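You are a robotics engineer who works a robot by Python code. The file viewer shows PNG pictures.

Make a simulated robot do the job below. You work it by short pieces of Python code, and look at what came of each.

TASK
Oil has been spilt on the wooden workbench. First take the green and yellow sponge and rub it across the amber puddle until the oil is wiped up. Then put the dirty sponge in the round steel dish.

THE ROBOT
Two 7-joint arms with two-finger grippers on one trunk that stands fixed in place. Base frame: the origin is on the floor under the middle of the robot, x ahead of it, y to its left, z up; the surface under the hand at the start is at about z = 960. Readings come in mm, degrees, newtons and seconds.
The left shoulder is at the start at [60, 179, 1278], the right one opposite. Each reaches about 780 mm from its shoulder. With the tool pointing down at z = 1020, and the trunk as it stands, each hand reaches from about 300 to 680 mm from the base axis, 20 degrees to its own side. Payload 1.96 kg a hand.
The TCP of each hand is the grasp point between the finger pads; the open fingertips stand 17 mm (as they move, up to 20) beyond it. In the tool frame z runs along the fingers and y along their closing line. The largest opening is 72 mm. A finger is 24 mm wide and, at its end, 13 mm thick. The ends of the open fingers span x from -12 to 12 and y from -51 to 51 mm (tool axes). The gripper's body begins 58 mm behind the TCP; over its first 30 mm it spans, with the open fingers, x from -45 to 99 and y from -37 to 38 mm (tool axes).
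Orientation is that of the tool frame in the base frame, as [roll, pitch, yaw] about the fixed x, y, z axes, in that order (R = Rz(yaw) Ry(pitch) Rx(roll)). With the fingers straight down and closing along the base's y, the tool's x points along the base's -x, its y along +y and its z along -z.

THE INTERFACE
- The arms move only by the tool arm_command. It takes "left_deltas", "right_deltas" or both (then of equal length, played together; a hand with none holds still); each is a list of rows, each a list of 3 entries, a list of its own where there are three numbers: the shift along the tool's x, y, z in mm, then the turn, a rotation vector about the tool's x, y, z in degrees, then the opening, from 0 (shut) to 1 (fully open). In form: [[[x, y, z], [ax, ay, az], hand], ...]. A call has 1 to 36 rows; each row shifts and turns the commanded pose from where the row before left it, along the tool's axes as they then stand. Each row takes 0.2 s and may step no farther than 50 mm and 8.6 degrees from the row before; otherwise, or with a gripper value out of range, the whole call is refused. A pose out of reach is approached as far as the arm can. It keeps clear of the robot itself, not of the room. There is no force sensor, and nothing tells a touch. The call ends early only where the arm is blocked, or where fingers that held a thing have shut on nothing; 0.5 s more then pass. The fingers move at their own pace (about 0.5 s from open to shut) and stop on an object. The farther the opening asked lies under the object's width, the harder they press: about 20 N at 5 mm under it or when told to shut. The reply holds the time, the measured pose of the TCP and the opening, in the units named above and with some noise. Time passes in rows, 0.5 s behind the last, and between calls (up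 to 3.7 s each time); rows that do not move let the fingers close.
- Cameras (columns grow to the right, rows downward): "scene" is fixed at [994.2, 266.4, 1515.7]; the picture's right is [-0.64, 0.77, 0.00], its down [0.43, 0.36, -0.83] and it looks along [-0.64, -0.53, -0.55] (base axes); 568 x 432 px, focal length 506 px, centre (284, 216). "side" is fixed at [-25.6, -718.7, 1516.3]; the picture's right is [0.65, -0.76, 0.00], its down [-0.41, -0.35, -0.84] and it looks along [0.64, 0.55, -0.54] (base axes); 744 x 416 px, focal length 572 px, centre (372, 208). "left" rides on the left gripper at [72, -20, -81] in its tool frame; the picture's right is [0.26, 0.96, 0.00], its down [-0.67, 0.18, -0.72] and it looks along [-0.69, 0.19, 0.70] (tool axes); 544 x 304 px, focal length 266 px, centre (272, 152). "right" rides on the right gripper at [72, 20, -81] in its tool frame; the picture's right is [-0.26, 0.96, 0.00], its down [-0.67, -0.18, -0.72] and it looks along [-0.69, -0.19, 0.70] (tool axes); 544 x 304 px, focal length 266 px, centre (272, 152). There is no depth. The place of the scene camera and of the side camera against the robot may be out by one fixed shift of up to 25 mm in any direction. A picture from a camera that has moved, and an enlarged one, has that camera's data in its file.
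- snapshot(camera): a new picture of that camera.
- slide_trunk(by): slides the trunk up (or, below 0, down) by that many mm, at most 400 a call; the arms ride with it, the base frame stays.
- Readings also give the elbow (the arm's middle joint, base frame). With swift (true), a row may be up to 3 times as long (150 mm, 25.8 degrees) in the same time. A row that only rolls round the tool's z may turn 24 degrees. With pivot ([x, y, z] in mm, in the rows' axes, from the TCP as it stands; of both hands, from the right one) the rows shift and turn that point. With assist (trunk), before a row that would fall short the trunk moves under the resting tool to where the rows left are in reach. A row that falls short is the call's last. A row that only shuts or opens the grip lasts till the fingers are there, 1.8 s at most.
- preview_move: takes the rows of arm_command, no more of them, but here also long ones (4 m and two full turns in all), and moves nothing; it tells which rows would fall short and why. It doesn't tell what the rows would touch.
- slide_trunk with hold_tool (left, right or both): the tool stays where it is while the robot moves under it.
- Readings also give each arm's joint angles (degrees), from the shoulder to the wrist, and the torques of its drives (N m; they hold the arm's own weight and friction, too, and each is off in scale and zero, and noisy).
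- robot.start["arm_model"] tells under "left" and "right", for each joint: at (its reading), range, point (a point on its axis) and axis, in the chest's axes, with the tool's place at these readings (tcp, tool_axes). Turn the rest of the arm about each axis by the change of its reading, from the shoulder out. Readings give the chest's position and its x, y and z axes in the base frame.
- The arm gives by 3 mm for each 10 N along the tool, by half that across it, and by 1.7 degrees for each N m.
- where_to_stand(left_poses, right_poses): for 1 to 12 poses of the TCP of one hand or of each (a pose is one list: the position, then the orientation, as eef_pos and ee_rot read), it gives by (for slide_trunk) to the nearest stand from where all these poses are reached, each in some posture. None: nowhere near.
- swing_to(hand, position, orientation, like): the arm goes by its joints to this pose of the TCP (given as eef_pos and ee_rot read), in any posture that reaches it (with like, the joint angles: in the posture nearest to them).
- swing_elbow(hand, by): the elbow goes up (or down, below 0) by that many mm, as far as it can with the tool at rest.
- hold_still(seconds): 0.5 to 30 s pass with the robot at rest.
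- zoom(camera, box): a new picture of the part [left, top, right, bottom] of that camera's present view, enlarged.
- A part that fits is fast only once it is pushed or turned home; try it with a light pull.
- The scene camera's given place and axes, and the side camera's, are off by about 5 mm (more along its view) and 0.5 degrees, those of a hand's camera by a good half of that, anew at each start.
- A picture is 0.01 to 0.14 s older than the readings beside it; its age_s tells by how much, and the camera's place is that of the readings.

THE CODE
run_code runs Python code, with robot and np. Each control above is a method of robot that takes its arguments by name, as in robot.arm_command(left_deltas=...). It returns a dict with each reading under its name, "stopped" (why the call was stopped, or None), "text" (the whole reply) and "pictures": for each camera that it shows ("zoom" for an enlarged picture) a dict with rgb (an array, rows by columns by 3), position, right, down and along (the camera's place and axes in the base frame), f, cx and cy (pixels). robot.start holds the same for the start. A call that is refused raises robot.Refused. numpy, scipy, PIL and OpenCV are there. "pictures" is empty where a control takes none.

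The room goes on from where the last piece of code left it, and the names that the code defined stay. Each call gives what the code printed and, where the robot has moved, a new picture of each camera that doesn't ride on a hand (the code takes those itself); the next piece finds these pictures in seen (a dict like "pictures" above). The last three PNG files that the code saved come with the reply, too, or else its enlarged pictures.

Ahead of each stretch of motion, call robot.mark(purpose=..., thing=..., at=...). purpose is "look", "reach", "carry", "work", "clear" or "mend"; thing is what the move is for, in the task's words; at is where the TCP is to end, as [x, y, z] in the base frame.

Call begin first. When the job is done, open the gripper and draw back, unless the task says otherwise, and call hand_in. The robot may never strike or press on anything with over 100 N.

Request:
begin()

```text
The code runs in /workdir/runs/start0.
time: 0.0
left_eef_pos: [401.4, 37.6, 1182.3]
left_ee_rot: [-180.0, -0.1, 180.0]
left_finger_gap: 72.3
left_joint angles: [-19.2, 13.3, 3.5, 113.6, -1.0, 53.1, 23.2]
left_joint torques: [-0.24, -10.04, -0.15, -4.51, -0.05, 0.05, 0.03]
left_elbow: [150.3, 145.8, 1535.3]
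right_eef_pos: [346.7, -310.1, 1206.4]
right_ee_rot: [-180.0, -0.1, -179.9]
right_finger_gap: 72.0
right_joint angles: [33.9, 0.5, 9.3, 124.7, -0.1, 54.8, -24.6]
right_joint torques: [-0.37, -7.81, -0.42, -6.22, -0.03, 0.03, 0.11]
right_elbow: [94.2, -191.6, 1548.4]
trunk travel left (down, up): [-823.0, 167.0]
chest position: [1.6, -1.5, 1277.7]
chest axes: [[1.0, 0.0004, -0.0012], [-0.0004, 1.0, 0.0007], [0.0012, -0.0007, 1.0]]
at 0 s; pictures: scene, side
```

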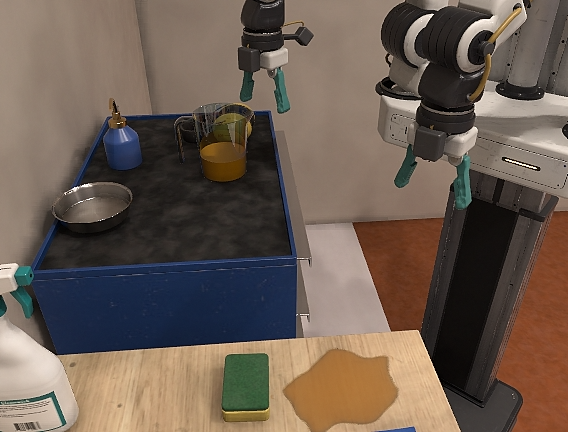

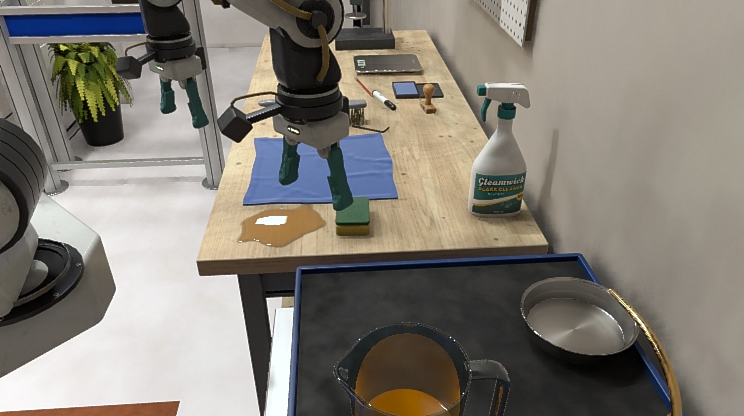

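```python
from PIL import Image
print(robot.start.keys())
print(robot.start['arm_model'])
P={}
for c in ['scene','side','left','right']:
    r=robot.snapshot(camera=c)
    p=r['pictures'][c]; P[c]=p
    print(c,{k:v for k,v in p.items() if k!='rgb'})
for c in ['left','right']:
    Image.fromarray(P[c]['rgb']).resize((1088,608),Image.LANCZOS).save(c+'.png')
```

```text
dict_keys(['stopped', 'text', 'time', 'left_eef_pos', 'left_ee_rot', 'left_finger_gap', 'left_joint angles', 'left_joint torques', 'left_elbow', 'right_eef_pos', 'right_ee_rot', 'right_finger_gap', 'right_joint angles', 'right_joint torques', 'right_elbow', 'trunk travel left (down, up)', 'chest position', 'chest axes', 'pictures', 'arm_model'])
{'left': {'at': [-19.19, 13.3, 3.46, 113.6, -1.0, 53.12, 23.18], 'range': [[-129.0, 129.0], [-18.0, 155.0], [-147.0, 147.0], [2.0, 147.0], [-164.0, 164.0], [-115.0, 55.0], [-172.0, 172.0]], 'point': [[58.5, 179.3, -99.7], [58.4, 179.4, 0.3], [75.9, 173.3, 79.2], [147.8, 146.2, 255.2], [240.8, 107.0, 222.9], [397.6, 39.9, 95.4], [397.7, 39.9, 25.4]], 'axis': [[-0.0012, 0.0007, 1.0], [0.3287, 0.9444, -0.0002], [-0.2161, 0.075, -0.9735], [0.3837, 0.9234, -0.014], [-0.7363, 0.315, 0.5989], [0.3933, 0.9194, -0.0001], [-0.0014, 0.0007, 1.0]], 'slides': [False, False, False, False, False, False, False], 'tcp': [397.8, 39.8, -92.6], 'tool_axes': [[-1.0, -0.0004, -0.0014], [-0.0004, 1.0, -0.0007], [0.0014, -0.0007, -1.0]]}, 'right': {'at': [33.94, 0.53, 9.35, 124.66, -0.11, 54.81, -24.57], 'range': [[-129.0, 129.0], [-18.0, 155.0], [-147.0, 147.0], [2.0, 147.0], [-164.0, 164.0], [-115.0, 55.0], [-172.0, 172.0]], 'point': [[58.5, -177.8, -99.4], [58.4, -177.7, 0.6], [58.9, -178.1, 81.6], [91.6, -193.3, 270.2], [184.2, -235.6, 240.9], [342.6, -308.0, 118.5], [342.7, -308.0, 48.5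]], 'axis': [[0.0012, -0.0007, -1.0], [0.5584, 0.8296, 0.0001], [0.0064, -0.0045, 1.0], [0.4162, 0.9093, 0.0014], [0.7443, -0.3398, -0.575], [0.4152, 0.9097, -0.0001], [0.0013, -0.0007, -1.0]], 'slides': [False, False, False, False, False, False, False], 'tcp': [342.9, -308.1, -69.5], 'tool_axes': [[-1.0, -0.0007, -0.0013], [-0.0007, 1.0, -0.0007], [0.0013, -0.0007, -1.0]]}}
scene {'position': array([ 994.2,  266.4, 1515.7]), 'right': array([-0.6415,  0.7672,  0.    ]), 'down': array([ 0.4251,  0.3555, -0.8324]), 'along': array([-0.6386, -0.534 , -0.5541]), 'f': 506.3, 'cx': 284.0, 'cy': 216.0, 'age_s': 0.079}
side {'position': array([ -25.6, -718.7, 1516.3]), 'right': array([ 0.6532, -0.7572,  0.    ]), 'down': array([-0.4052, -0.3495, -0.8448]), 'along': array([ 0.6397,  0.5518, -0.5351]), 'f': 571.5, 'cx': 372.0, 'cy': 208.0, 'age_s': 0.115}
left {'position': array([ 329.9,   18.8, 1264.3]), 'right': array([-2.613e-01,  9.653e-01,  6.000e-04]), 'down': array([0.675 , 0.1822, 0.7149]), 'along': array([ 0.6899,  0.1871, -0.6992]), 'f': 265.9, 'cx': 272.0, 'cy': 152.0, 'age_s': 0.031}
right {'position': array([ 273.6, -289. , 1288. ]), 'right': array([2.608e-01, 9.654e-01, 7.000e-04]), 'down': array([ 0.6752, -0.183 ,  0.7146]), 'along': array([ 0.69  , -0.1858, -0.6995]), 'f': 265.9, 'cx': 272.0, 'cy': 152.0, 'age_s': 0.039}
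at 0 s; pictures: left.png, right.png
```

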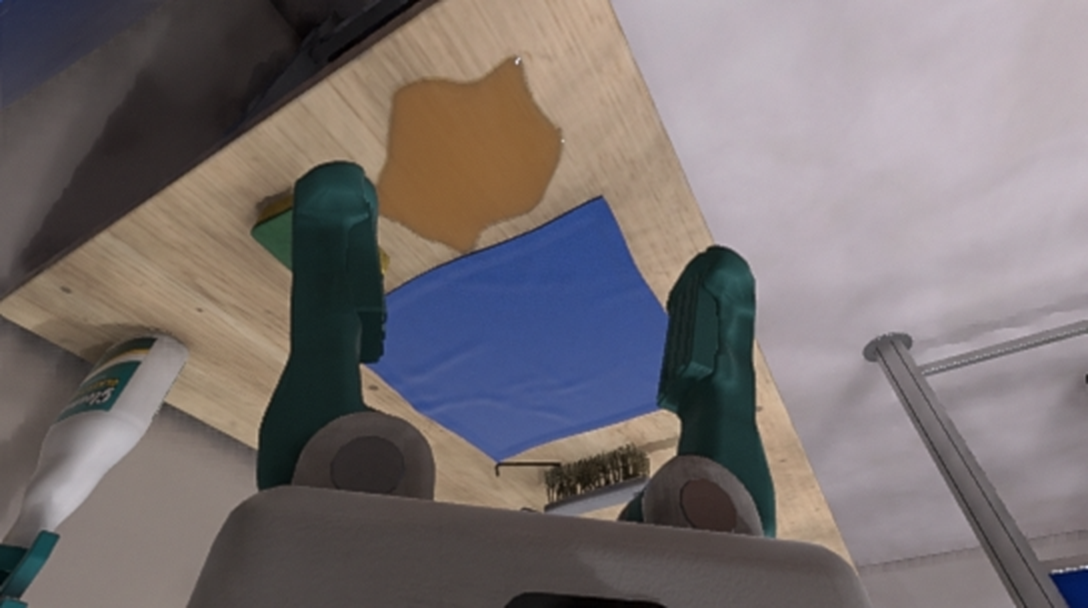

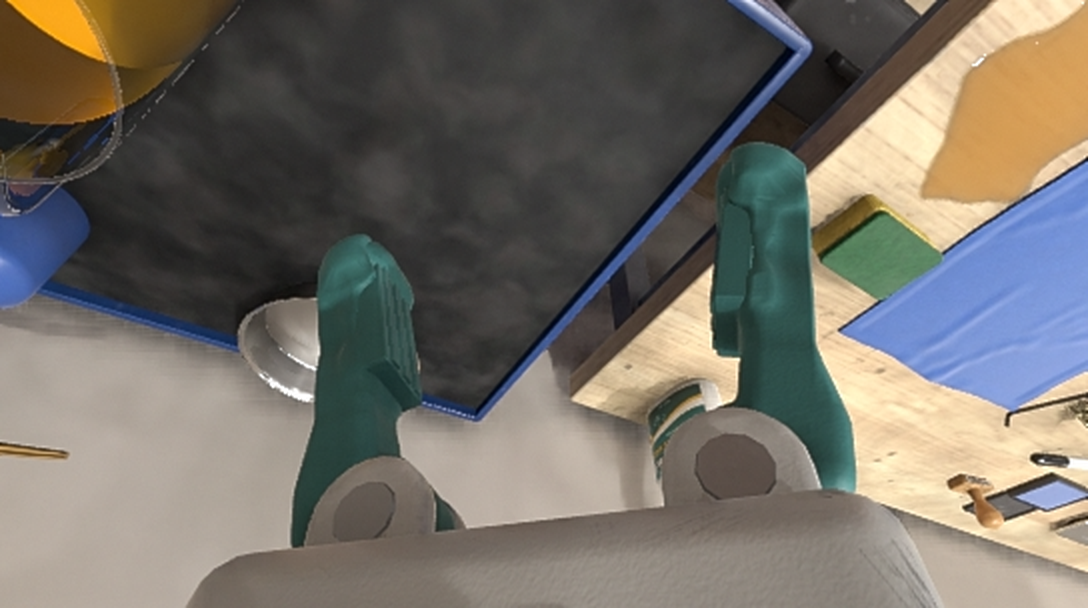

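```python
Z={}
def zm(name,cam,box):
    r=robot.zoom(camera=cam,box=box); p=r['pictures']['zoom']; Z[name]=p
    Image.fromarray(p['rgb']).save(name+'.png'); print(name,p['rgb'].shape,{k:v for k,v in p.items() if k!='rgb'})
    return p
zm('sc1','scene',[200,312,440,432]); zm('sd1','side',[220,150,420,270]); zm('sd2','side',[490,240,690,380])
```

```text
sc1 (432, 568, 3) {'position': array([ 994.2,  266.4, 1515.7]), 'right': array([-0.6415,  0.7672,  0.    ]), 'down': array([ 0.4251,  0.3555, -0.8324]), 'along': array([-0.6386, -0.534 , -0.5541]), 'f': 1198.2, 'cx': 198.8, 'cy': -79.2, 'age_s': 0.079}
sd1 (416, 744, 3) {'position': array([ -25.6, -718.7, 1516.3]), 'right': array([ 0.6532, -0.7572,  0.    ]), 'down': array([-0.4052, -0.3495, -0.8448]), 'along': array([ 0.6397,  0.5518, -0.5351]), 'f': 1981.1, 'cx': 552.3, 'cy': 201.1, 'age_s': 0.115}
sd2 (416, 744, 3) {'position': array([ -25.6, -718.7, 1516.3]), 'right': array([ 0.6532, -0.7572,  0.    ]), 'down': array([-0.4052, -0.3495, -0.8448]), 'along': array([ 0.6397,  0.5518, -0.5351]), 'f': 1698.1, 'cx': -275.8, 'cy': -95.1, 'age_s': 0.115}
at 0 s; pictures: sc1.png, sd1.png, sd2.png
```

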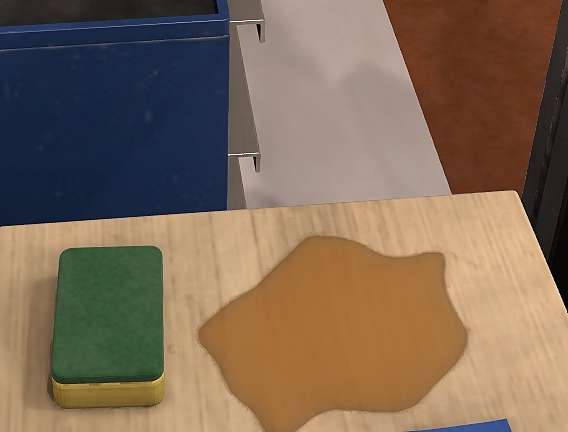

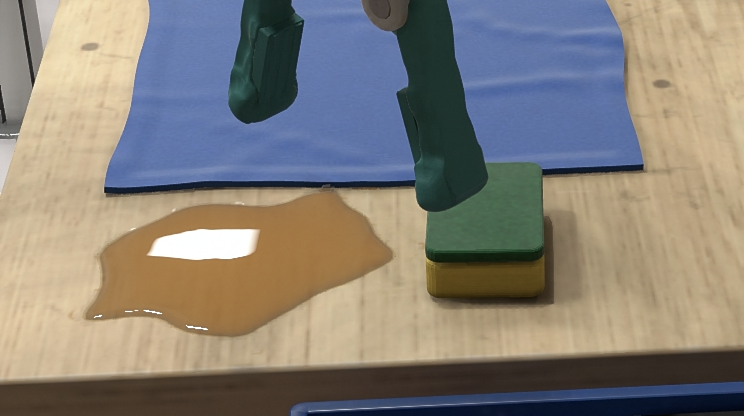

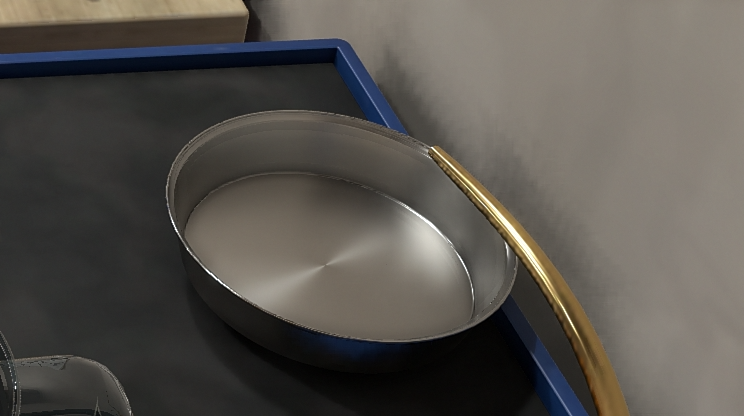

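```python
def ray(p,u,v):
    d=p['along']+p['right']*(u-p['cx'])/p['f']+p['down']*(v-p['cy'])/p['f']
    return np.array(p['position'],float),d/np.linalg.norm(d)
def onz(p,u,v,z):
    o,d=ray(p,u,v); return o+d*(z-o[2])/d[2]
def tri(obs):
    A=np.zeros((3,3));b=np.zeros(3);rs=[]
    for p,u,v in obs:
        o,d=ray(p,u,v);M=np.eye(3)-np.outer(d,d);A+=M;b+=M@o;rs.append((o,M))
    x=np.linalg.solve(A,b)
    return x.round(1),[round(float(np.linalg.norm(M@(x-o))),1) for o,M in rs]
def proj(p,X):
    d=np.array(X,float)-p['position']; z=d@p['along']
    return np.array([p['cx']+p['f']*(d@p['right'])/z,p['cy']+p['f']*(d@p['down'])/z])
zm('l1','left',[100,0,372,152]); zm('r1','right',[340,0,544,180]); zm('sc2','scene',[20,160,180,280])
```

```text
l1 (304, 544, 3) {'position': array([ 329.9,   18.8, 1264.3]), 'right': array([-2.613e-01,  9.653e-01,  6.000e-04]), 'down': array([0.675 , 0.1822, 0.7149]), 'along': array([ 0.6899,  0.1871, -0.6992]), 'f': 531.9, 'cx': 344.0, 'cy': 304.0, 'age_s': 0.031}
r1 (304, 544, 3) {'position': array([ 273.6, -289. , 1288. ]), 'right': array([2.608e-01, 9.654e-01, 7.000e-04]), 'down': array([ 0.6752, -0.183 ,  0.7146]), 'along': array([ 0.69  , -0.1858, -0.6995]), 'f': 449.1, 'cx': 84.6, 'cy': 256.7, 'age_s': 0.039}
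sc2 (432, 568, 3) {'position': array([ 994.2,  266.4, 1515.7]), 'right': array([-0.6415,  0.7672,  0.    ]), 'down': array([ 0.4251,  0.3555, -0.8324]), 'along': array([-0.6386, -0.534 , -0.5541]), 'f': 1797.3, 'cx': 937.2, 'cy': 201.8, 'age_s': 0.079}
at 0 s; pictures: l1.png, r1.png, sc2.png
```

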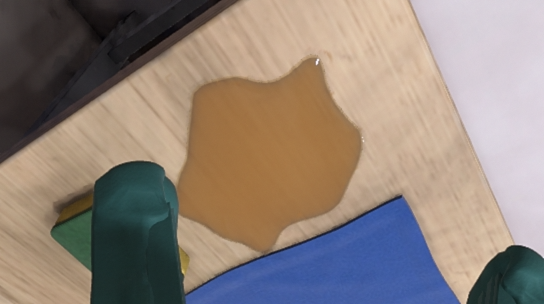

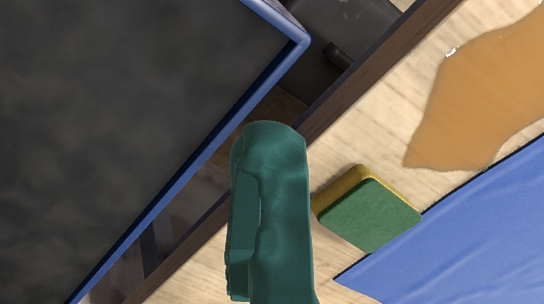

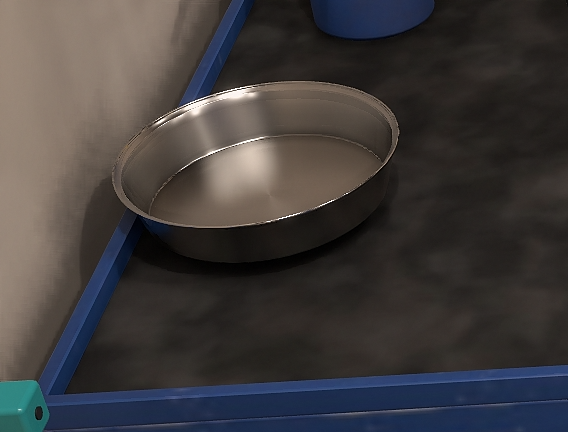

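```python
sc1,sd1,l1,r1,sc2,sd2=[Z[k] for k in ['sc1','sd1','l1','r1','sc2','sd2']]
pts={'A':[(sc1,198,333),(sd1,393,256),(r1,403,164)],
'B':[(sc1,443,254),(sd1,85,318),(l1,320,56)],
'cloth':[(sc1,508,419),(sd1,105,188),(l1,403,196)],
'C':[(sd1,330,187),(l1,268,252),(r1,487,169)],
'cloth2':[(sd1,643,166),(r1,334,280)],
'cartcorner':[(P['scene'],296,259),(P['side'],298,267),(r1,307,38)],
'cartcorner2':[(P['scene'],31,273),(sd2,343,42),(P['right'],238.5,208.5)],
}
for k,o in pts.items():
    print(k,tri(o), 'first2',tri(o[:2]))
    for p,u,v in o: print('    ',onz(p,u,v,960).round(1))
```

```text
A (array([623.9, -38.6, 887.1]), [4.0, 0.6, 4.1]) first2 (array([624.7, -40.7, 886.9]), [2.0, 2.0])
     [668.9  -6.2 960. ]
     [ 548.1 -118.1  960. ]
     [558.6 -81.2 960. ]
B (array([471.3,  42.3, 886.9]), [1.4, 2.0, 2.1]) first2 (array([471.8,  43.9, 886.8]), [1.2, 1.2])
     [533.6  69.2 960. ]
     [413.5 -43.7 960. ]
     [443.9  36.1 960. ]
cloth (array([559.3, 134.6, 892.1]), [1.3, 2.0, 2.9]) first2 (array([558.6, 136.3, 891.5]), [0.6, 0.6])
     [606.9 150.2 960. ]
     [494.3  43.1 960. ]
     [518.7 111.5 960. ]
C (array([641.4,  35.3, 898.9]), [5.3, 2.6, 6.5]) first2 (array([646.1,  34.1, 894.1]), [1.6, 1.6])
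     [573.  -46.6 960. ]
     [591.5  31.2 960. ]
     [583.4  -9.3 960. ]
cloth2 (array([797.5, -83.3, 886.5]), [2.2, 2.2]) first2 (array([797.5, -83.3, 886.5]), [2.2, 2.2])
     [ 698.2 -159.   960. ]
     [ 704.6 -120.1  960. ]
cartcorner (array([ 435. , -168.1,  954.1]), [4.2, 3.1, 4.7]) first2 (array([ 438.4, -167.6,  955.5]), [2.4, 2.4])
     [ 444.8 -165.5  960. ]
     [ 433.2 -170.   960. ]
     [ 427.2 -169.5  960. ]
cartcorner2 (array([ 758.2, -493.4,  956.6]), [2.7, 4.3, 4.9]) first2 (array([ 760.5, -489.3,  956.4]), [1.3, 1.3])
     [ 762.4 -486.2  960. ]
     [ 753.6 -490.3  960. ]
     [ 753.  -496.4  960. ]
at 0 s; pictures: none, as the robot has not moved
```

```python
import cv2
def topview(p,z,x0=400,x1=800,y0=-200,y1=200,s=2):
    # image: up=+x, left=+y
    xs=np.arange(x1,x0,-1/s); ys=np.arange(y1,y0,-1/s)
    X,Y=np.meshgrid(xs,ys,indexing='ij')
    d=np.stack([X,Y,np.full_like(X,z)],-1)-p['position']
    zz=d@p['along']
    u=p['cx']+p['f']*(d@p['right'])/zz; v=p['cy']+p['f']*(d@p['down'])/zz
    im=cv2.remap(np.ascontiguousarray(p['rgb']),(u-.5).astype('f4'),(v-.5).astype('f4'),cv2.INTER_CUBIC)
    return im
def grid(im,x0=400,x1=800,y0=-200,y1=200,s=2):
    im=im.copy()
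    for x in range(int(np.ceil(x0/50))*50,x1+1,50):
        r=int((x1-x)*s); cv2.line(im,(0,r),(im.shape[1],r),(255,255,255),1); cv2.putText(im,str(x),(2,r-2),0,.4,(255,0,0),1)
    for y in range(int(np.ceil(y0/50))*50,y1+1,50):
        c=int((y1-y)*s); cv2.line(im,(c,0),(c,im.shape[0]),(255,255,255),1); cv2.putText(im,str(y),(c+2,12),0,.4,(255,0,0),1)
    return im
ims=[grid(topview(p,887)) for p in [sc1,sd1,l1,r1]]
Image.fromarray(np.vstack([np.hstack(ims[:2]),np.hstack(ims[2:])])).save('top.png')
```

```text
at 0 s; pictures: top.png
```

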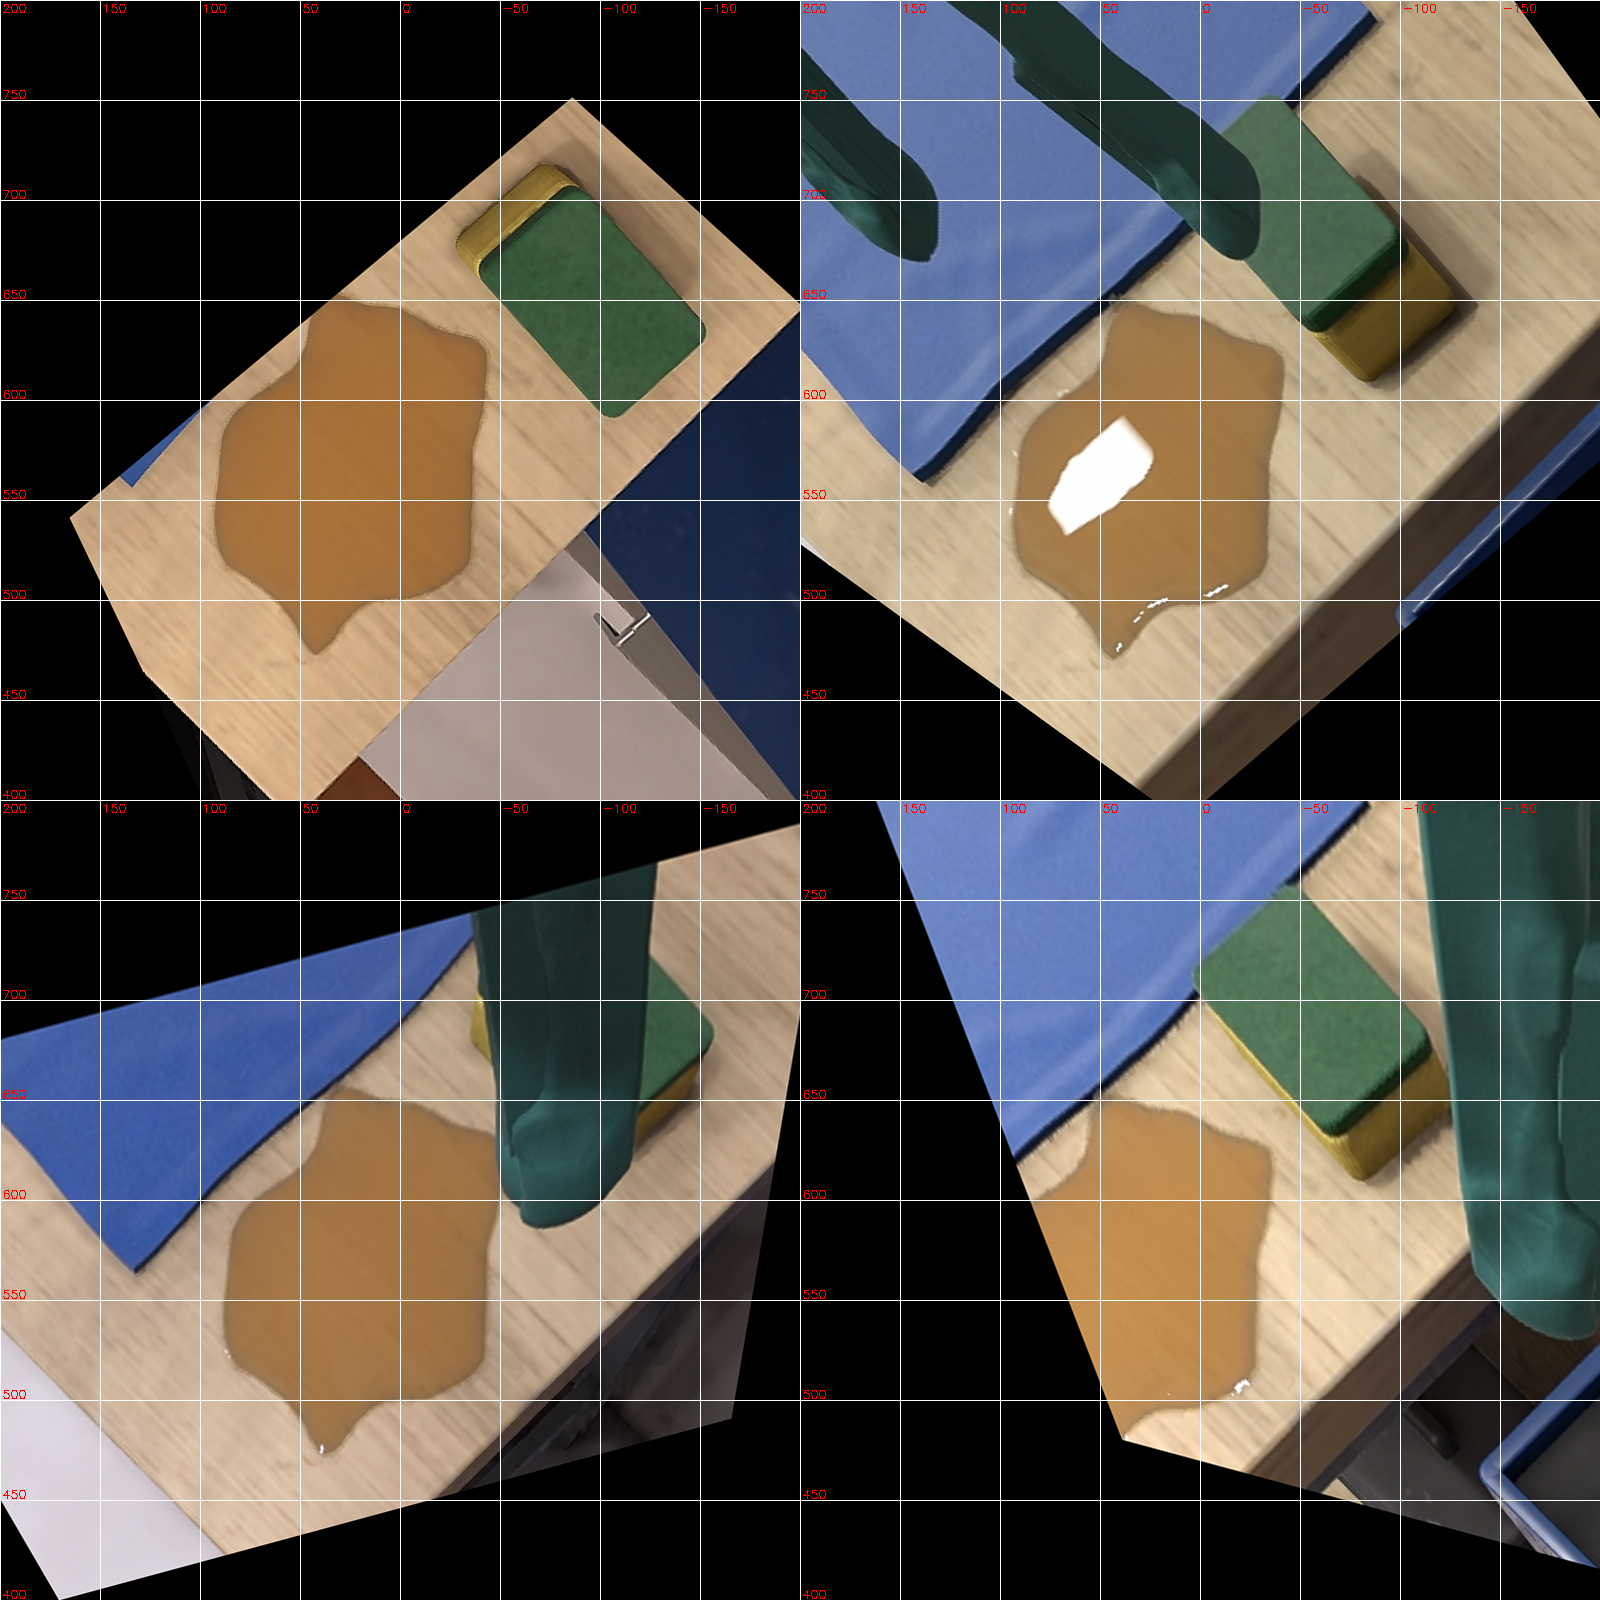

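```python
from scipy.spatial.transform import Rotation as Ro
def Rm(e): return Ro.from_euler('xyz',e,degrees=True).as_matrix()
st=robot.start
def tips(r,h):
    R=Rm(r[h+'_ee_rot']);p=np.array(r[h+'_eef_pos']);g=r[h+'_finger_gap']/2
    return [p+R@np.array([x,s*y,17]) for s in (-1,1) for x,y in [(0,g+7.5),(-12,g),(12,g),(12,g+15),(-12,g+15)]]
def draw(p,pts,col=(255,0,0),im=None):
    im=np.ascontiguousarray(p['rgb']).copy() if im is None else im
    for X in pts:
        u,v=proj(p,X); cv2.circle(im,(int(round(u-.5)),int(round(v-.5))),2,col,-1)
    return im
a=zm('f1','scene',[380,130,490,220]); b=zm('f2','scene',[220,55,310,125]); c=zm('f3','side',[130,70,240,140]); d=zm('f4','side',[250,130,390,220])
i1=np.hstack([draw(a,tips(st,'left')),draw(b,tips(st,'right'))]); i2=np.hstack([draw(c,tips(st,'left')),draw(d,tips(st,'right'))])
Image.fromarray(i1).save('fa.png');Image.fromarray(i2).save('fb.png')
Image.fromarray(np.vstack([draw(P['left'],tips(st,'left')),draw(P['right'],tips(st,'right'))])).resize((1088,1216),Image.LANCZOS).save('fc.png')
```

```text
f1 (432, 568, 3) {'position': array([ 994.2,  266.4, 1515.7]), 'right': array([-0.6415,  0.7672,  0.    ]), 'down': array([ 0.4251,  0.3555, -0.8324]), 'along': array([-0.6386, -0.534 , -0.5541]), 'f': 2430.1, 'cx': -440.8, 'cy': 412.8, 'age_s': 0.079}
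f2 (432, 568, 3) {'position': array([ 994.2,  266.4, 1515.7]), 'right': array([-0.6415,  0.7672,  0.    ]), 'down': array([ 0.4251,  0.3555, -0.8324]), 'along': array([-0.6386, -0.534 , -0.5541]), 'f': 3124.4, 'cx': 401.3, 'cy': 993.6, 'age_s': 0.079}
f3 (416, 744, 3) {'position': array([ -25.6, -718.7, 1516.3]), 'right': array([ 0.6532, -0.7572,  0.    ]), 'down': array([-0.4052, -0.3495, -0.8448]), 'along': array([ 0.6397,  0.5518, -0.5351]), 'f': 3396.2, 'cx': 1483.3, 'cy': 820.1, 'age_s': 0.115}
f4 (416, 744, 3) {'position': array([ -25.6, -718.7, 1516.3]), 'right': array([ 0.6532, -0.7572,  0.    ]), 'down': array([-0.4052, -0.3495, -0.8448]), 'along': array([ 0.6397,  0.5518, -0.5351]), 'f': 2641.5, 'cx': 612.4, 'cy': 360.5, 'age_s': 0.115}
at 0 s; pictures: fa.png, fb.png, fc.png
```

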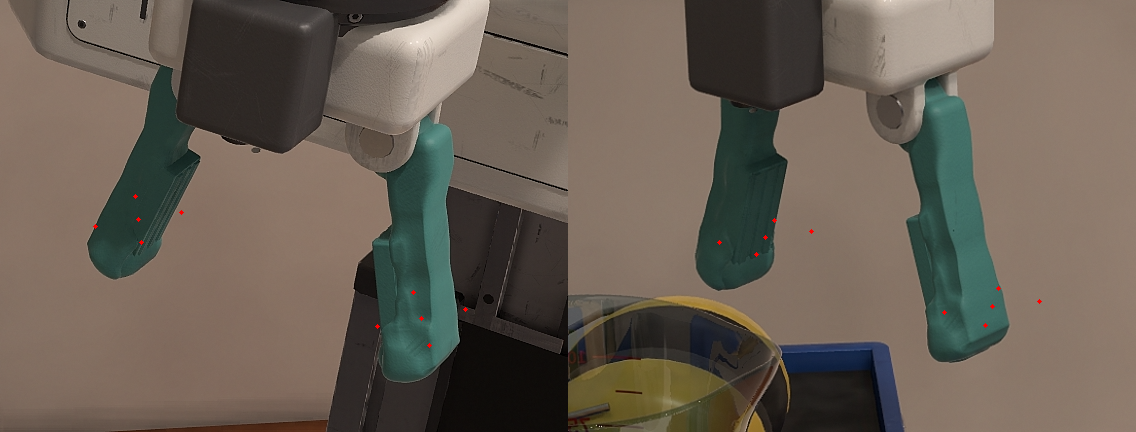

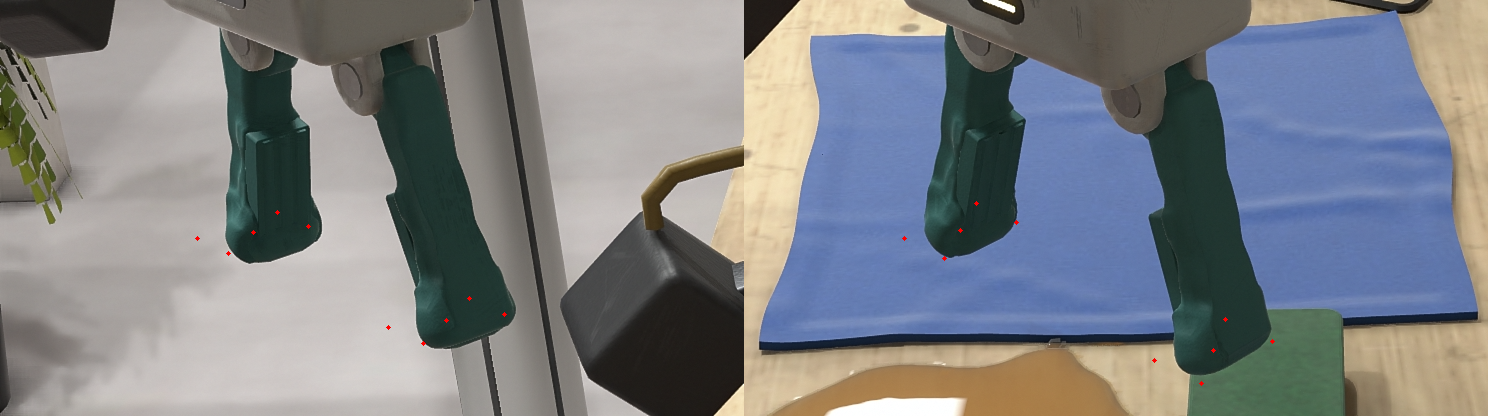

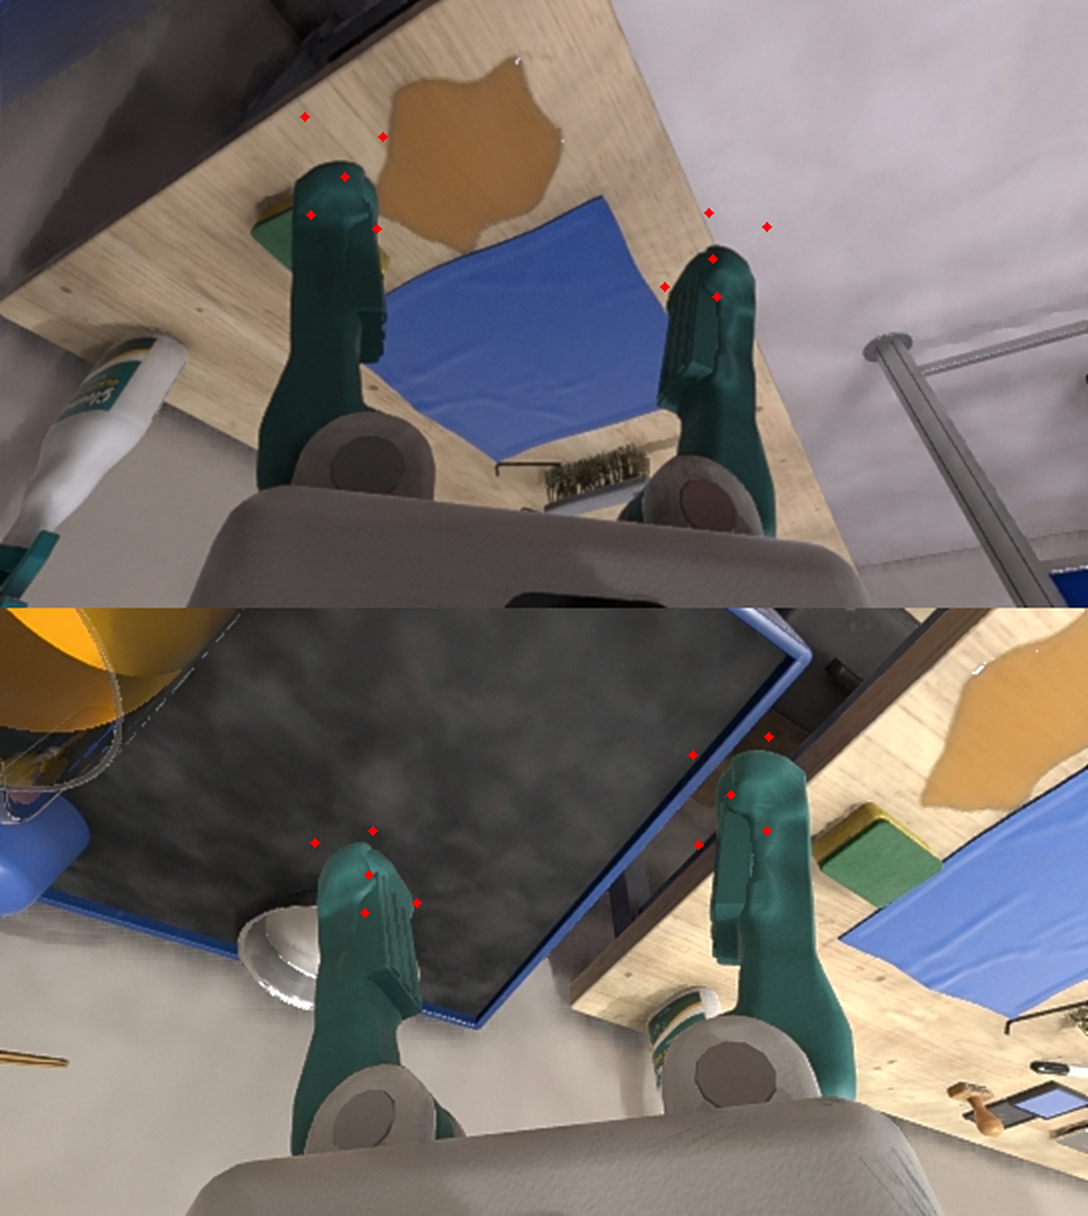

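```python
s1=zm('s1','scene',[190,342,305,430]); s2=zm('s2','side',[300,180,410,250]); s3=zm('s3','right',[390,80,500,165])
Image.fromarray(s3['rgb']).resize((1088,608),Image.LANCZOS).save('s3.png')
```

```text
s1 (432, 568, 3) {'position': array([ 994.2,  266.4, 1515.7]), 'right': array([-0.6415,  0.7672,  0.    ]), 'down': array([ 0.4251,  0.3555, -0.8324]), 'along': array([-0.6386, -0.534 , -0.5541]), 'f': 2485.3, 'cx': 463.2, 'cy': -618.5, 'age_s': 0.079}
s2 (416, 744, 3) {'position': array([ -25.6, -718.7, 1516.3]), 'right': array([ 0.6532, -0.7572,  0.    ]), 'down': array([-0.4052, -0.3495, -0.8448]), 'along': array([ 0.6397,  0.5518, -0.5351]), 'f': 3396.2, 'cx': 473.0, 'cy': 166.4, 'age_s': 0.115}
s3 (304, 544, 3) {'position': array([ 273.6, -289. , 1288. ]), 'right': array([2.608e-01, 9.654e-01, 7.000e-04]), 'down': array([ 0.6752, -0.183 ,  0.7146]), 'along': array([ 0.69  , -0.1858, -0.6995]), 'f': 951.1, 'cx': -346.7, 'cy': 257.5, 'age_s': 0.039}
at 0 s; pictures: s1.png, s2.png, s3.png
```

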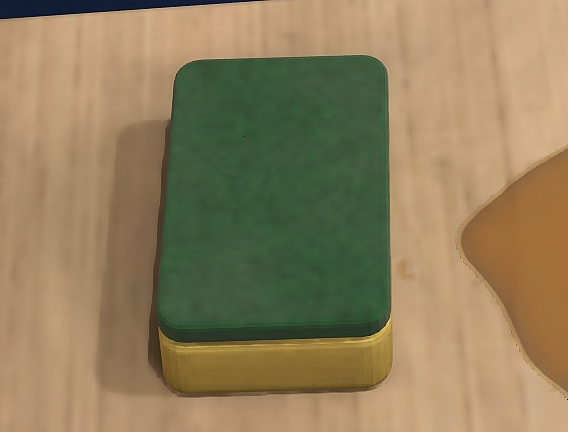

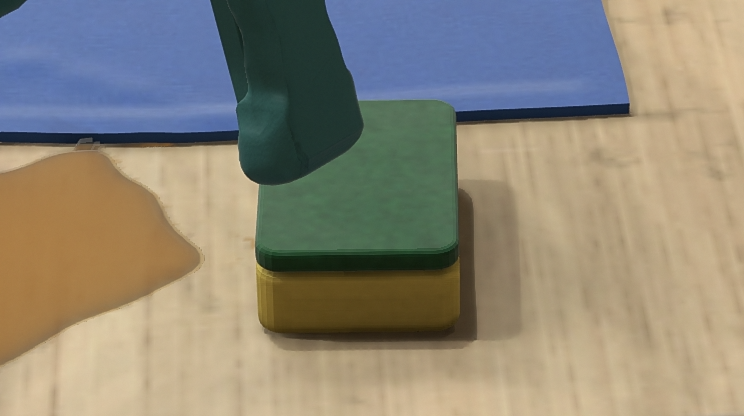

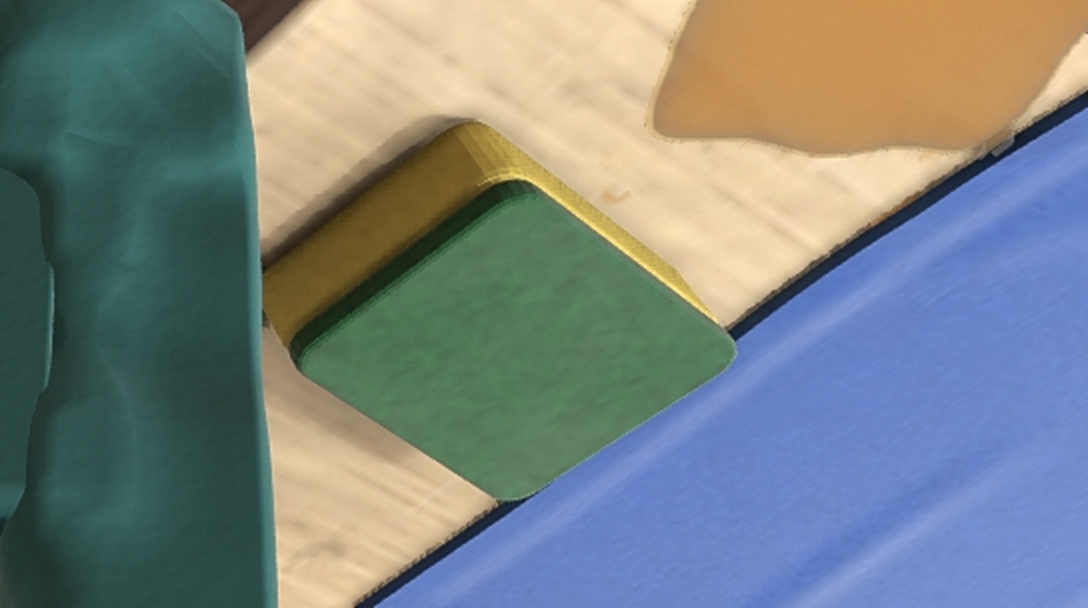

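```python
from scipy.optimize import least_squares
CAM={'scene':0,'side':1,'left':2,'right':3}
def corr(p,cam,th):
    i=CAM[cam]; t=th[3+6*i:6+6*i]; w=th[6+6*i:9+6*i]
    M=np.stack([p['right'],p['down'],p['along']],1)
    q=dict(p); q['position']=p['position']+M@t+(th[:3] if i<2 else 0)
    M2=M@Ro.from_rotvec(w,degrees=True).as_matrix()
    q['right'],q['down'],q['along']=M2.T
    return q
f1,f2,f3,f4=[Z[k] for k in ['f1','f2','f3','f4']]
tl,tr=tips(st,'left'),tips(st,'right')
# (pic,cam,u,v,point,sigma_mm)
known=[(f1,'scene',122,260,tl[0]),(f1,'scene',417,362,tl[5]),(f2,'scene',168,277,tr[0]),(f2,'scene',400,346,tr[5]),
(f3,'side',273,249,tl[5]),(f3,'side',467,335,tl[0]),(f4,'side',227,241,tr[5]),(f4,'side',480,358,tr[0])]
bench={'A':[(s1,'scene',460,240),(s2,'side',203,260),(s3,'right',326,65.5)],
'knot':[(s1,'scene',406,268),(s3,'right',307,98.5)],
'B':[(sc1,'scene',443,253),(sd1,'side',85,319),(l1,'left',320,55)],
'tc':[(sc1,'scene',517,190),(P['side'],'side',196.5,260.5)]}
free={'cloth':[(sc1,'scene',508,419),(sd1,'side',105,187),(l1,'left',403,197)],
'cloth2':[(s2,'side',629,102),(r1,'right',334,280)],
'cc':[(P['scene'],'scene',296,259),(P['side'],'side',297,267),(r1,'right',310,38)],
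'cc2':[(P['scene'],'scene',31,273),(sd2,'side',345,40),(P['right'],'right',238.5,210)]}
spo=[(s1,'scene',175,61,(-1,-1,1)),(s1,'scene',387,54,(-1,1,1)),(s1,'scene',157,323,(1,-1,1)),(s1,'scene',391,317,(1,1,1)),(s1,'scene',393,389,(1,1,0)),(s1,'scene',163,395,(1,-1,0)),
(s2,'side',255,251,(-1,1,1)),(s2,'side',458,248,(-1,-1,1)),(s2,'side',455,99,(1,-1,1)),(s2,'side',258,334,(-1,1,0)),(s2,'side',459,330,(-1,-1,0)),
(s3,'right',258.5,91,(-1,1,1)),(s3,'right',145,181,(-1,-1,1)),(s3,'right',374,175.5,(1,1,1)),(s3,'right',256,255,(1,-1,1))]
def spc(sp,zb,k):
    cx,cy,a,L,W,H=sp;a=np.radians(a)
    return np.array([cx+k[0]*L/2*np.cos(a)-k[1]*W/2*np.sin(a),cy+k[0]*L/2*np.sin(a)+k[1]*W/2*np.cos(a),zb+k[2]*H])
def err(p,cam,u,v,X,th):
    q=corr(p,cam,th); return (proj(q,X)-[u,v])*((X-q['position'])@q['along'])/q['f']
def bundle():
    def res(x):
        th=x[:27]; zb=x[27]; sp=x[28:34]; r=[th[:3]/12]
        for i in range(4):
            r+= [th[3+6*i:6+6*i]/(np.array([3,3,5]) if i<2 else np.array([1.7,1.7,2.5])), th[6+6*i:9+6*i]/(.35 if i<2 else .2)]
        for p,c,u,v,X in known: r.append(err(p,c,u,v,X,th)/2)
        j=34
        for k,o in bench.items():
            X=np.array([x[j],x[j+1],zb]); j+=2
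            for p,c,u,v in o: r.append(err(p,c,u,v,X,th)/.8)
        for k,o in free.items():
            X=x[j:j+3]; j+=3
            for p,c,u,v in o: r.append(err(p,c,u,v,X,th)/(2.5 if k.startswith('cc') else 1))
        for p,c,u,v,k in spo: r.append(err(p,c,u,v,spc(sp,zb,k),th)/.8)
        return np.concatenate(r)
    x0=[0]*27+[890,660,-77,42,95,60,30]
    for o in bench.values(): x0+=list(onz(o[0][0],o[0][2],o[0][3],890)[:2])
    for o in free.values(): x0+=list(tri([(p,u,v) for p,c,u,v in o])[0])
    s=least_squares(res,np.array(x0,float))
    sd=np.sqrt(np.diag(np.linalg.inv(s.jac.T@s.jac)))
    print('cost',s.cost,len(s.fun),np.abs(s.fun).max()); print('th',s.x[:3].round(1),s.x[3:27].reshape(4,6).round(2)); print('zb,sp',s.x[27:34].round(1),sd[27:34].round(1)); print(s.x[34:].round(1))
    return s.x
np.set_printoptions(suppress=True,linewidth=150)
X=bundle(); th=X[:27]; zb=X[27]; sp=X[28:34]
# dish rim
rim_sc=[(112,180),(399,130),(300,81),(220,228),(160,118),(360,188),(140,214),(370,96),(220,93),(300,214)]
rim_sd=[(166,195),(290,110),(390,343),(517,265),(200,134),(220,281),(300,326),(470,328),(380,125)]
def fitc(obs,x0):
    def res(x):
        return [np.linalg.norm(onz(q,u,v,x[2])[:2]-x[:2])-x[3] for q,u,v in obs]
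    s=least_squares(res,x0); return s.x.round(1),np.round(s.fun,1)
print(fitc([(corr(sc2,'scene',th),u,v) for u,v in rim_sc]+[(corr(sd2,'side',th),u,v) for u,v in rim_sd],[630,-490,990,75]))
print(tri([(corr(sc2,'scene',th),271,195),(corr(sd2,'side',th),325,265)]))
```

```text
cost 15.572326817405534 115 2.1583155800728893
th [-10.6  -4.2   3. ] [[ 1.52 -0.36  3.93  0.3   0.08  0.17]
 [ 1.3  -0.93  0.6   0.29  0.03  0.3 ]
 [ 0.73 -1.26 -2.25  0.14  0.12 -0.02]
 [-0.15  0.58  1.64  0.07 -0.16  0.1 ]]
zb,sp [898.6 651.9 -82.3  41.9  92.9  63.8  31.4] [1.6 1.5 1.3 0.3 0.7 0.5 0.5]
[ 615.2  -45.   633.3  -50.3  462.7   39.4  379.8   49.8  550.2  130.4  904.6  781.3  -93.1  901.4  427.  -170.7  965.3  745.2 -494.1  967.1]
(array([ 573.3, -560.8,  999.7,   75.2]), array([ 0.6, -1.1,  1.6,  0.8,  0.5,  0.4,  0.7, -1. ,  0.9, -0.1,  0.7, -0.4,  0.1, -2. ,  0. , -0.3,  0.2, -0.5, -1.2]))
(array([ 573. , -560. ,  970.3]), [0.7, 0.7])
at 0 s; pictures: none, as the robot has not moved
```

```python
SC=corr(P['scene'],'scene',th); SD=corr(P['side'],'side',th)
o1=zm('o1','scene',[80,80,270,200])
print('spout tip',tri([(SC,110,100),(corr(sd2,'side',th),432,149)]))
print('can base',onz(SC,125,163,960),'jug base',onz(SC,224,172,960),'jug rim',tri([(SC,222,110),(SD,408,375)]))
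print('spray',onz(SD,497,205,899))
def pose(yaw,lean):
    # tool leaning so that the fingers point out along heading yaw
    R0=np.diag([-1.,1,-1])
    return Ro.from_euler('z',yaw,degrees=True).as_matrix()@Ro.from_euler('y',-lean,degrees=True).as_matrix()@R0
def eul(R): return Ro.from_matrix(R).as_euler('xyz',degrees=True)
print(pose(42,25).round(2))
for lean in (15,20,25,30):
    ps=[[652,-82,926,*eul(pose(42,lean))],[640,-92,980,*eul(pose(42,lean))],[490,95,925,*eul(pose(45,lean))],[440,50,925,*eul(pose(45,lean))],[573,-560,990,*eul(pose(-36,lean))],[573,-560,1060,*eul(pose(-36,lean))]]
    print(lean,robot.where_to_stand(right_poses=[[float(v) for v in p] for p in ps])['text'])
```

```text
o1 (432, 568, 3) {'position': array([ 994.2,  266.4, 1515.7]), 'right': array([-0.6415,  0.7672,  0.    ]), 'down': array([ 0.4251,  0.3555, -0.8324]), 'along': array([-0.6386, -0.534 , -0.5541]), 'f': 1513.5, 'cx': 609.9, 'cy': 443.2, 'age_s': 0.079}
spout tip (array([ 453.5, -620.7, 1152.8]), [6.4, 6.4])
can base [ 394.76286903 -719.18788083  960.        ] jug base [ 276.23002685 -505.15573002  960.        ] jug rim (array([ 265.3, -508.2, 1106.3]), [0.2, 0.2])
spray [ 891.3658545  -265.34930026  899.        ]
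[[-0.67 -0.67  0.31]
 [-0.61  0.74  0.28]
 [-0.42  0.   -0.91]]
15 by: None
20 by: None
25 by: None
30 by: None
at 0 s; pictures: scene, side, o1.png
```

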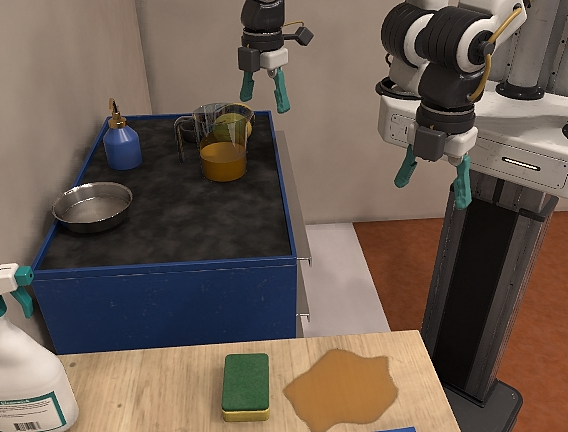

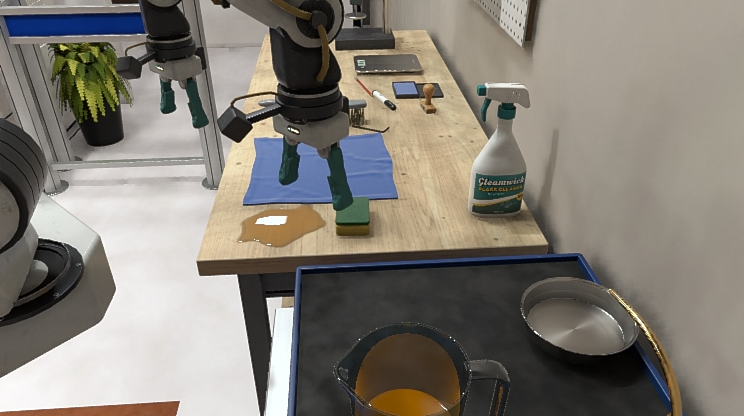

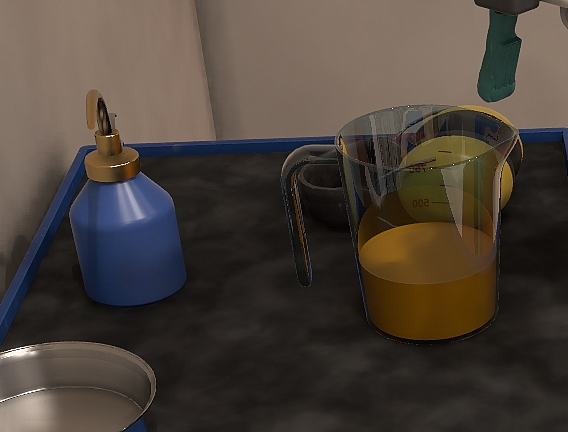

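```python
for lean in (15,25,35):
    ps=[[652,-82,926,*eul(pose(42,lean))],[640,-92,980,*eul(pose(42,lean))],[490,95,925,*eul(pose(45,lean))],[440,50,925,*eul(pose(45,lean))],[573,-560,990,*eul(pose(-36,lean))],[573,-560,1060,*eul(pose(-36,lean))]]
    print(lean,[robot.where_to_stand(right_poses=[[float(v) for v in p]])['by'] for p in ps])
AM=st['arm_model']
def fk(h,q,chest=None):
    m=AM[h]; R=np.eye(3); t=np.zeros(3); pts=[]
    for i in range(7):
        p=np.array(m['point'][i]); a=np.array(m['axis'][i]); a/=np.linalg.norm(a)
        pts.append(R@p+t)
        Ri=Ro.from_rotvec(a*np.radians(q[i]-m['at'][i])).as_matrix()
        t=R@(p-Ri@p)+t; R=R@Ri
    c=np.array(st['chest position'] if chest is None else chest); C=np.array(st['chest axes']).T
    return C@(R@np.array(m['tcp'])+t)+c, C@R@np.array(m['tool_axes']).T, np.array([C@p+c for p in pts])
print(fk('right',AM['right']['at']))
for e in (2,10,20,30,40,50,60):
    q=list(AM['right']['at']); q[3]=e; pts=fk('right',q)[2]; print(e,np.linalg.norm(pts[5]-pts[1]))
```

```text
15 [None, -100.0, 100.0, 0.0, None, None]
25 [-200.0, -100.0, -500.0, 100.0, None, None]
35 [-200.0, -100.0, 100.0, 0.0, -100.0, 0.0]
(array([ 344.53984, -309.41419, 1207.57285]), array([[-1.00000128, -0.00110084,  0.00010028],
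       [-0.00109909,  1.00000021,  0.00000052],
       [-0.00010049,  0.00000084, -1.00000205]]), array([[  60.05184, -179.20702, 1178.10534],
       [  60.0718 , -179.17706, 1278.10553],
       [  60.66916, -179.63356, 1359.10465],
       [  93.60156, -194.9525 , 1547.65477],
       [ 186.18332, -237.19495, 1518.21404],
       [ 344.4654 , -309.44591, 1395.57328],
       [ 344.4814 , -309.39687, 1325.57316]]))
2 584.0032227651914
10 586.707620165033
20 586.0897576614103
30 581.0353378298731
40 571.5834613278457
50 557.8073085403611
60 539.8136958494435
at 0 s; pictures: scene, side
```

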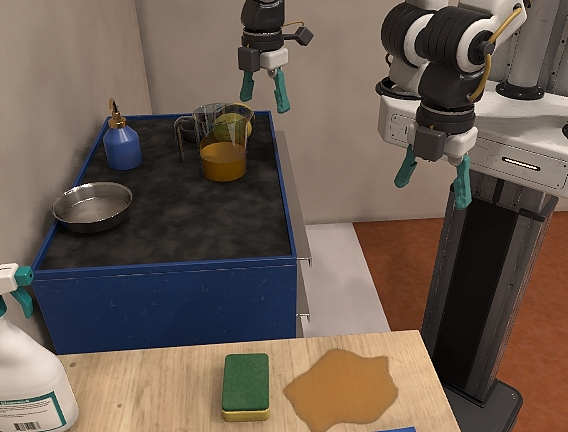

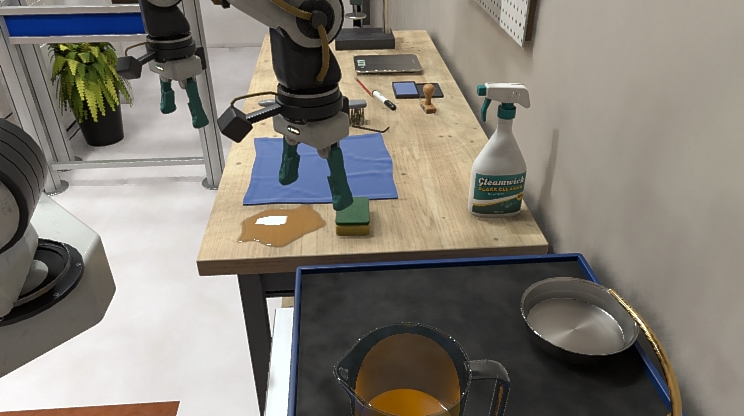

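```python
def cur(r,h): return np.array(r[h+'_eef_pos'],float),Rm(r[h+'_ee_rot'])
def rows_from(p,R,wps):
    rows=[]
    for q,Q,g in wps:
        q=np.array(q,float)
        rows.append([[float(v) for v in R.T@(q-p)],[float(v) for v in Ro.from_matrix(R.T@Q).as_rotvec(degrees=True)],float(g)])
        p,R=q,Q
    return rows
pR,RR=cur(st,'right'); pL,RL=cur(st,'left')
for lean in (25,30,35):
    w=[([625,-105,1000],pose(42,lean),1),([652,-82,926],pose(42,lean),1),([590,-20,935],pose(45,lean),1),([490,95,925],pose(45,lean),1),([440,50,925],pose(45,lean),1),([560,-60,925],pose(45,lean),1),([560,-100,1060],pose(30,lean),1),([573,-560,1060],pose(-36,lean),1),([573,-560,990],pose(-36,lean),1)]
    wl=[([340,300,1200],RL,1)]*len(w)
    r=robot.preview_move(right_deltas=rows_from(pR,RR,w),left_deltas=rows_from(pL,RL,wl))
    print(lean,r['text'])
```

```text
25 every row is in reach
30 every row is in reach
35 every row is in reach
at 0 s; pictures: scene, side
```

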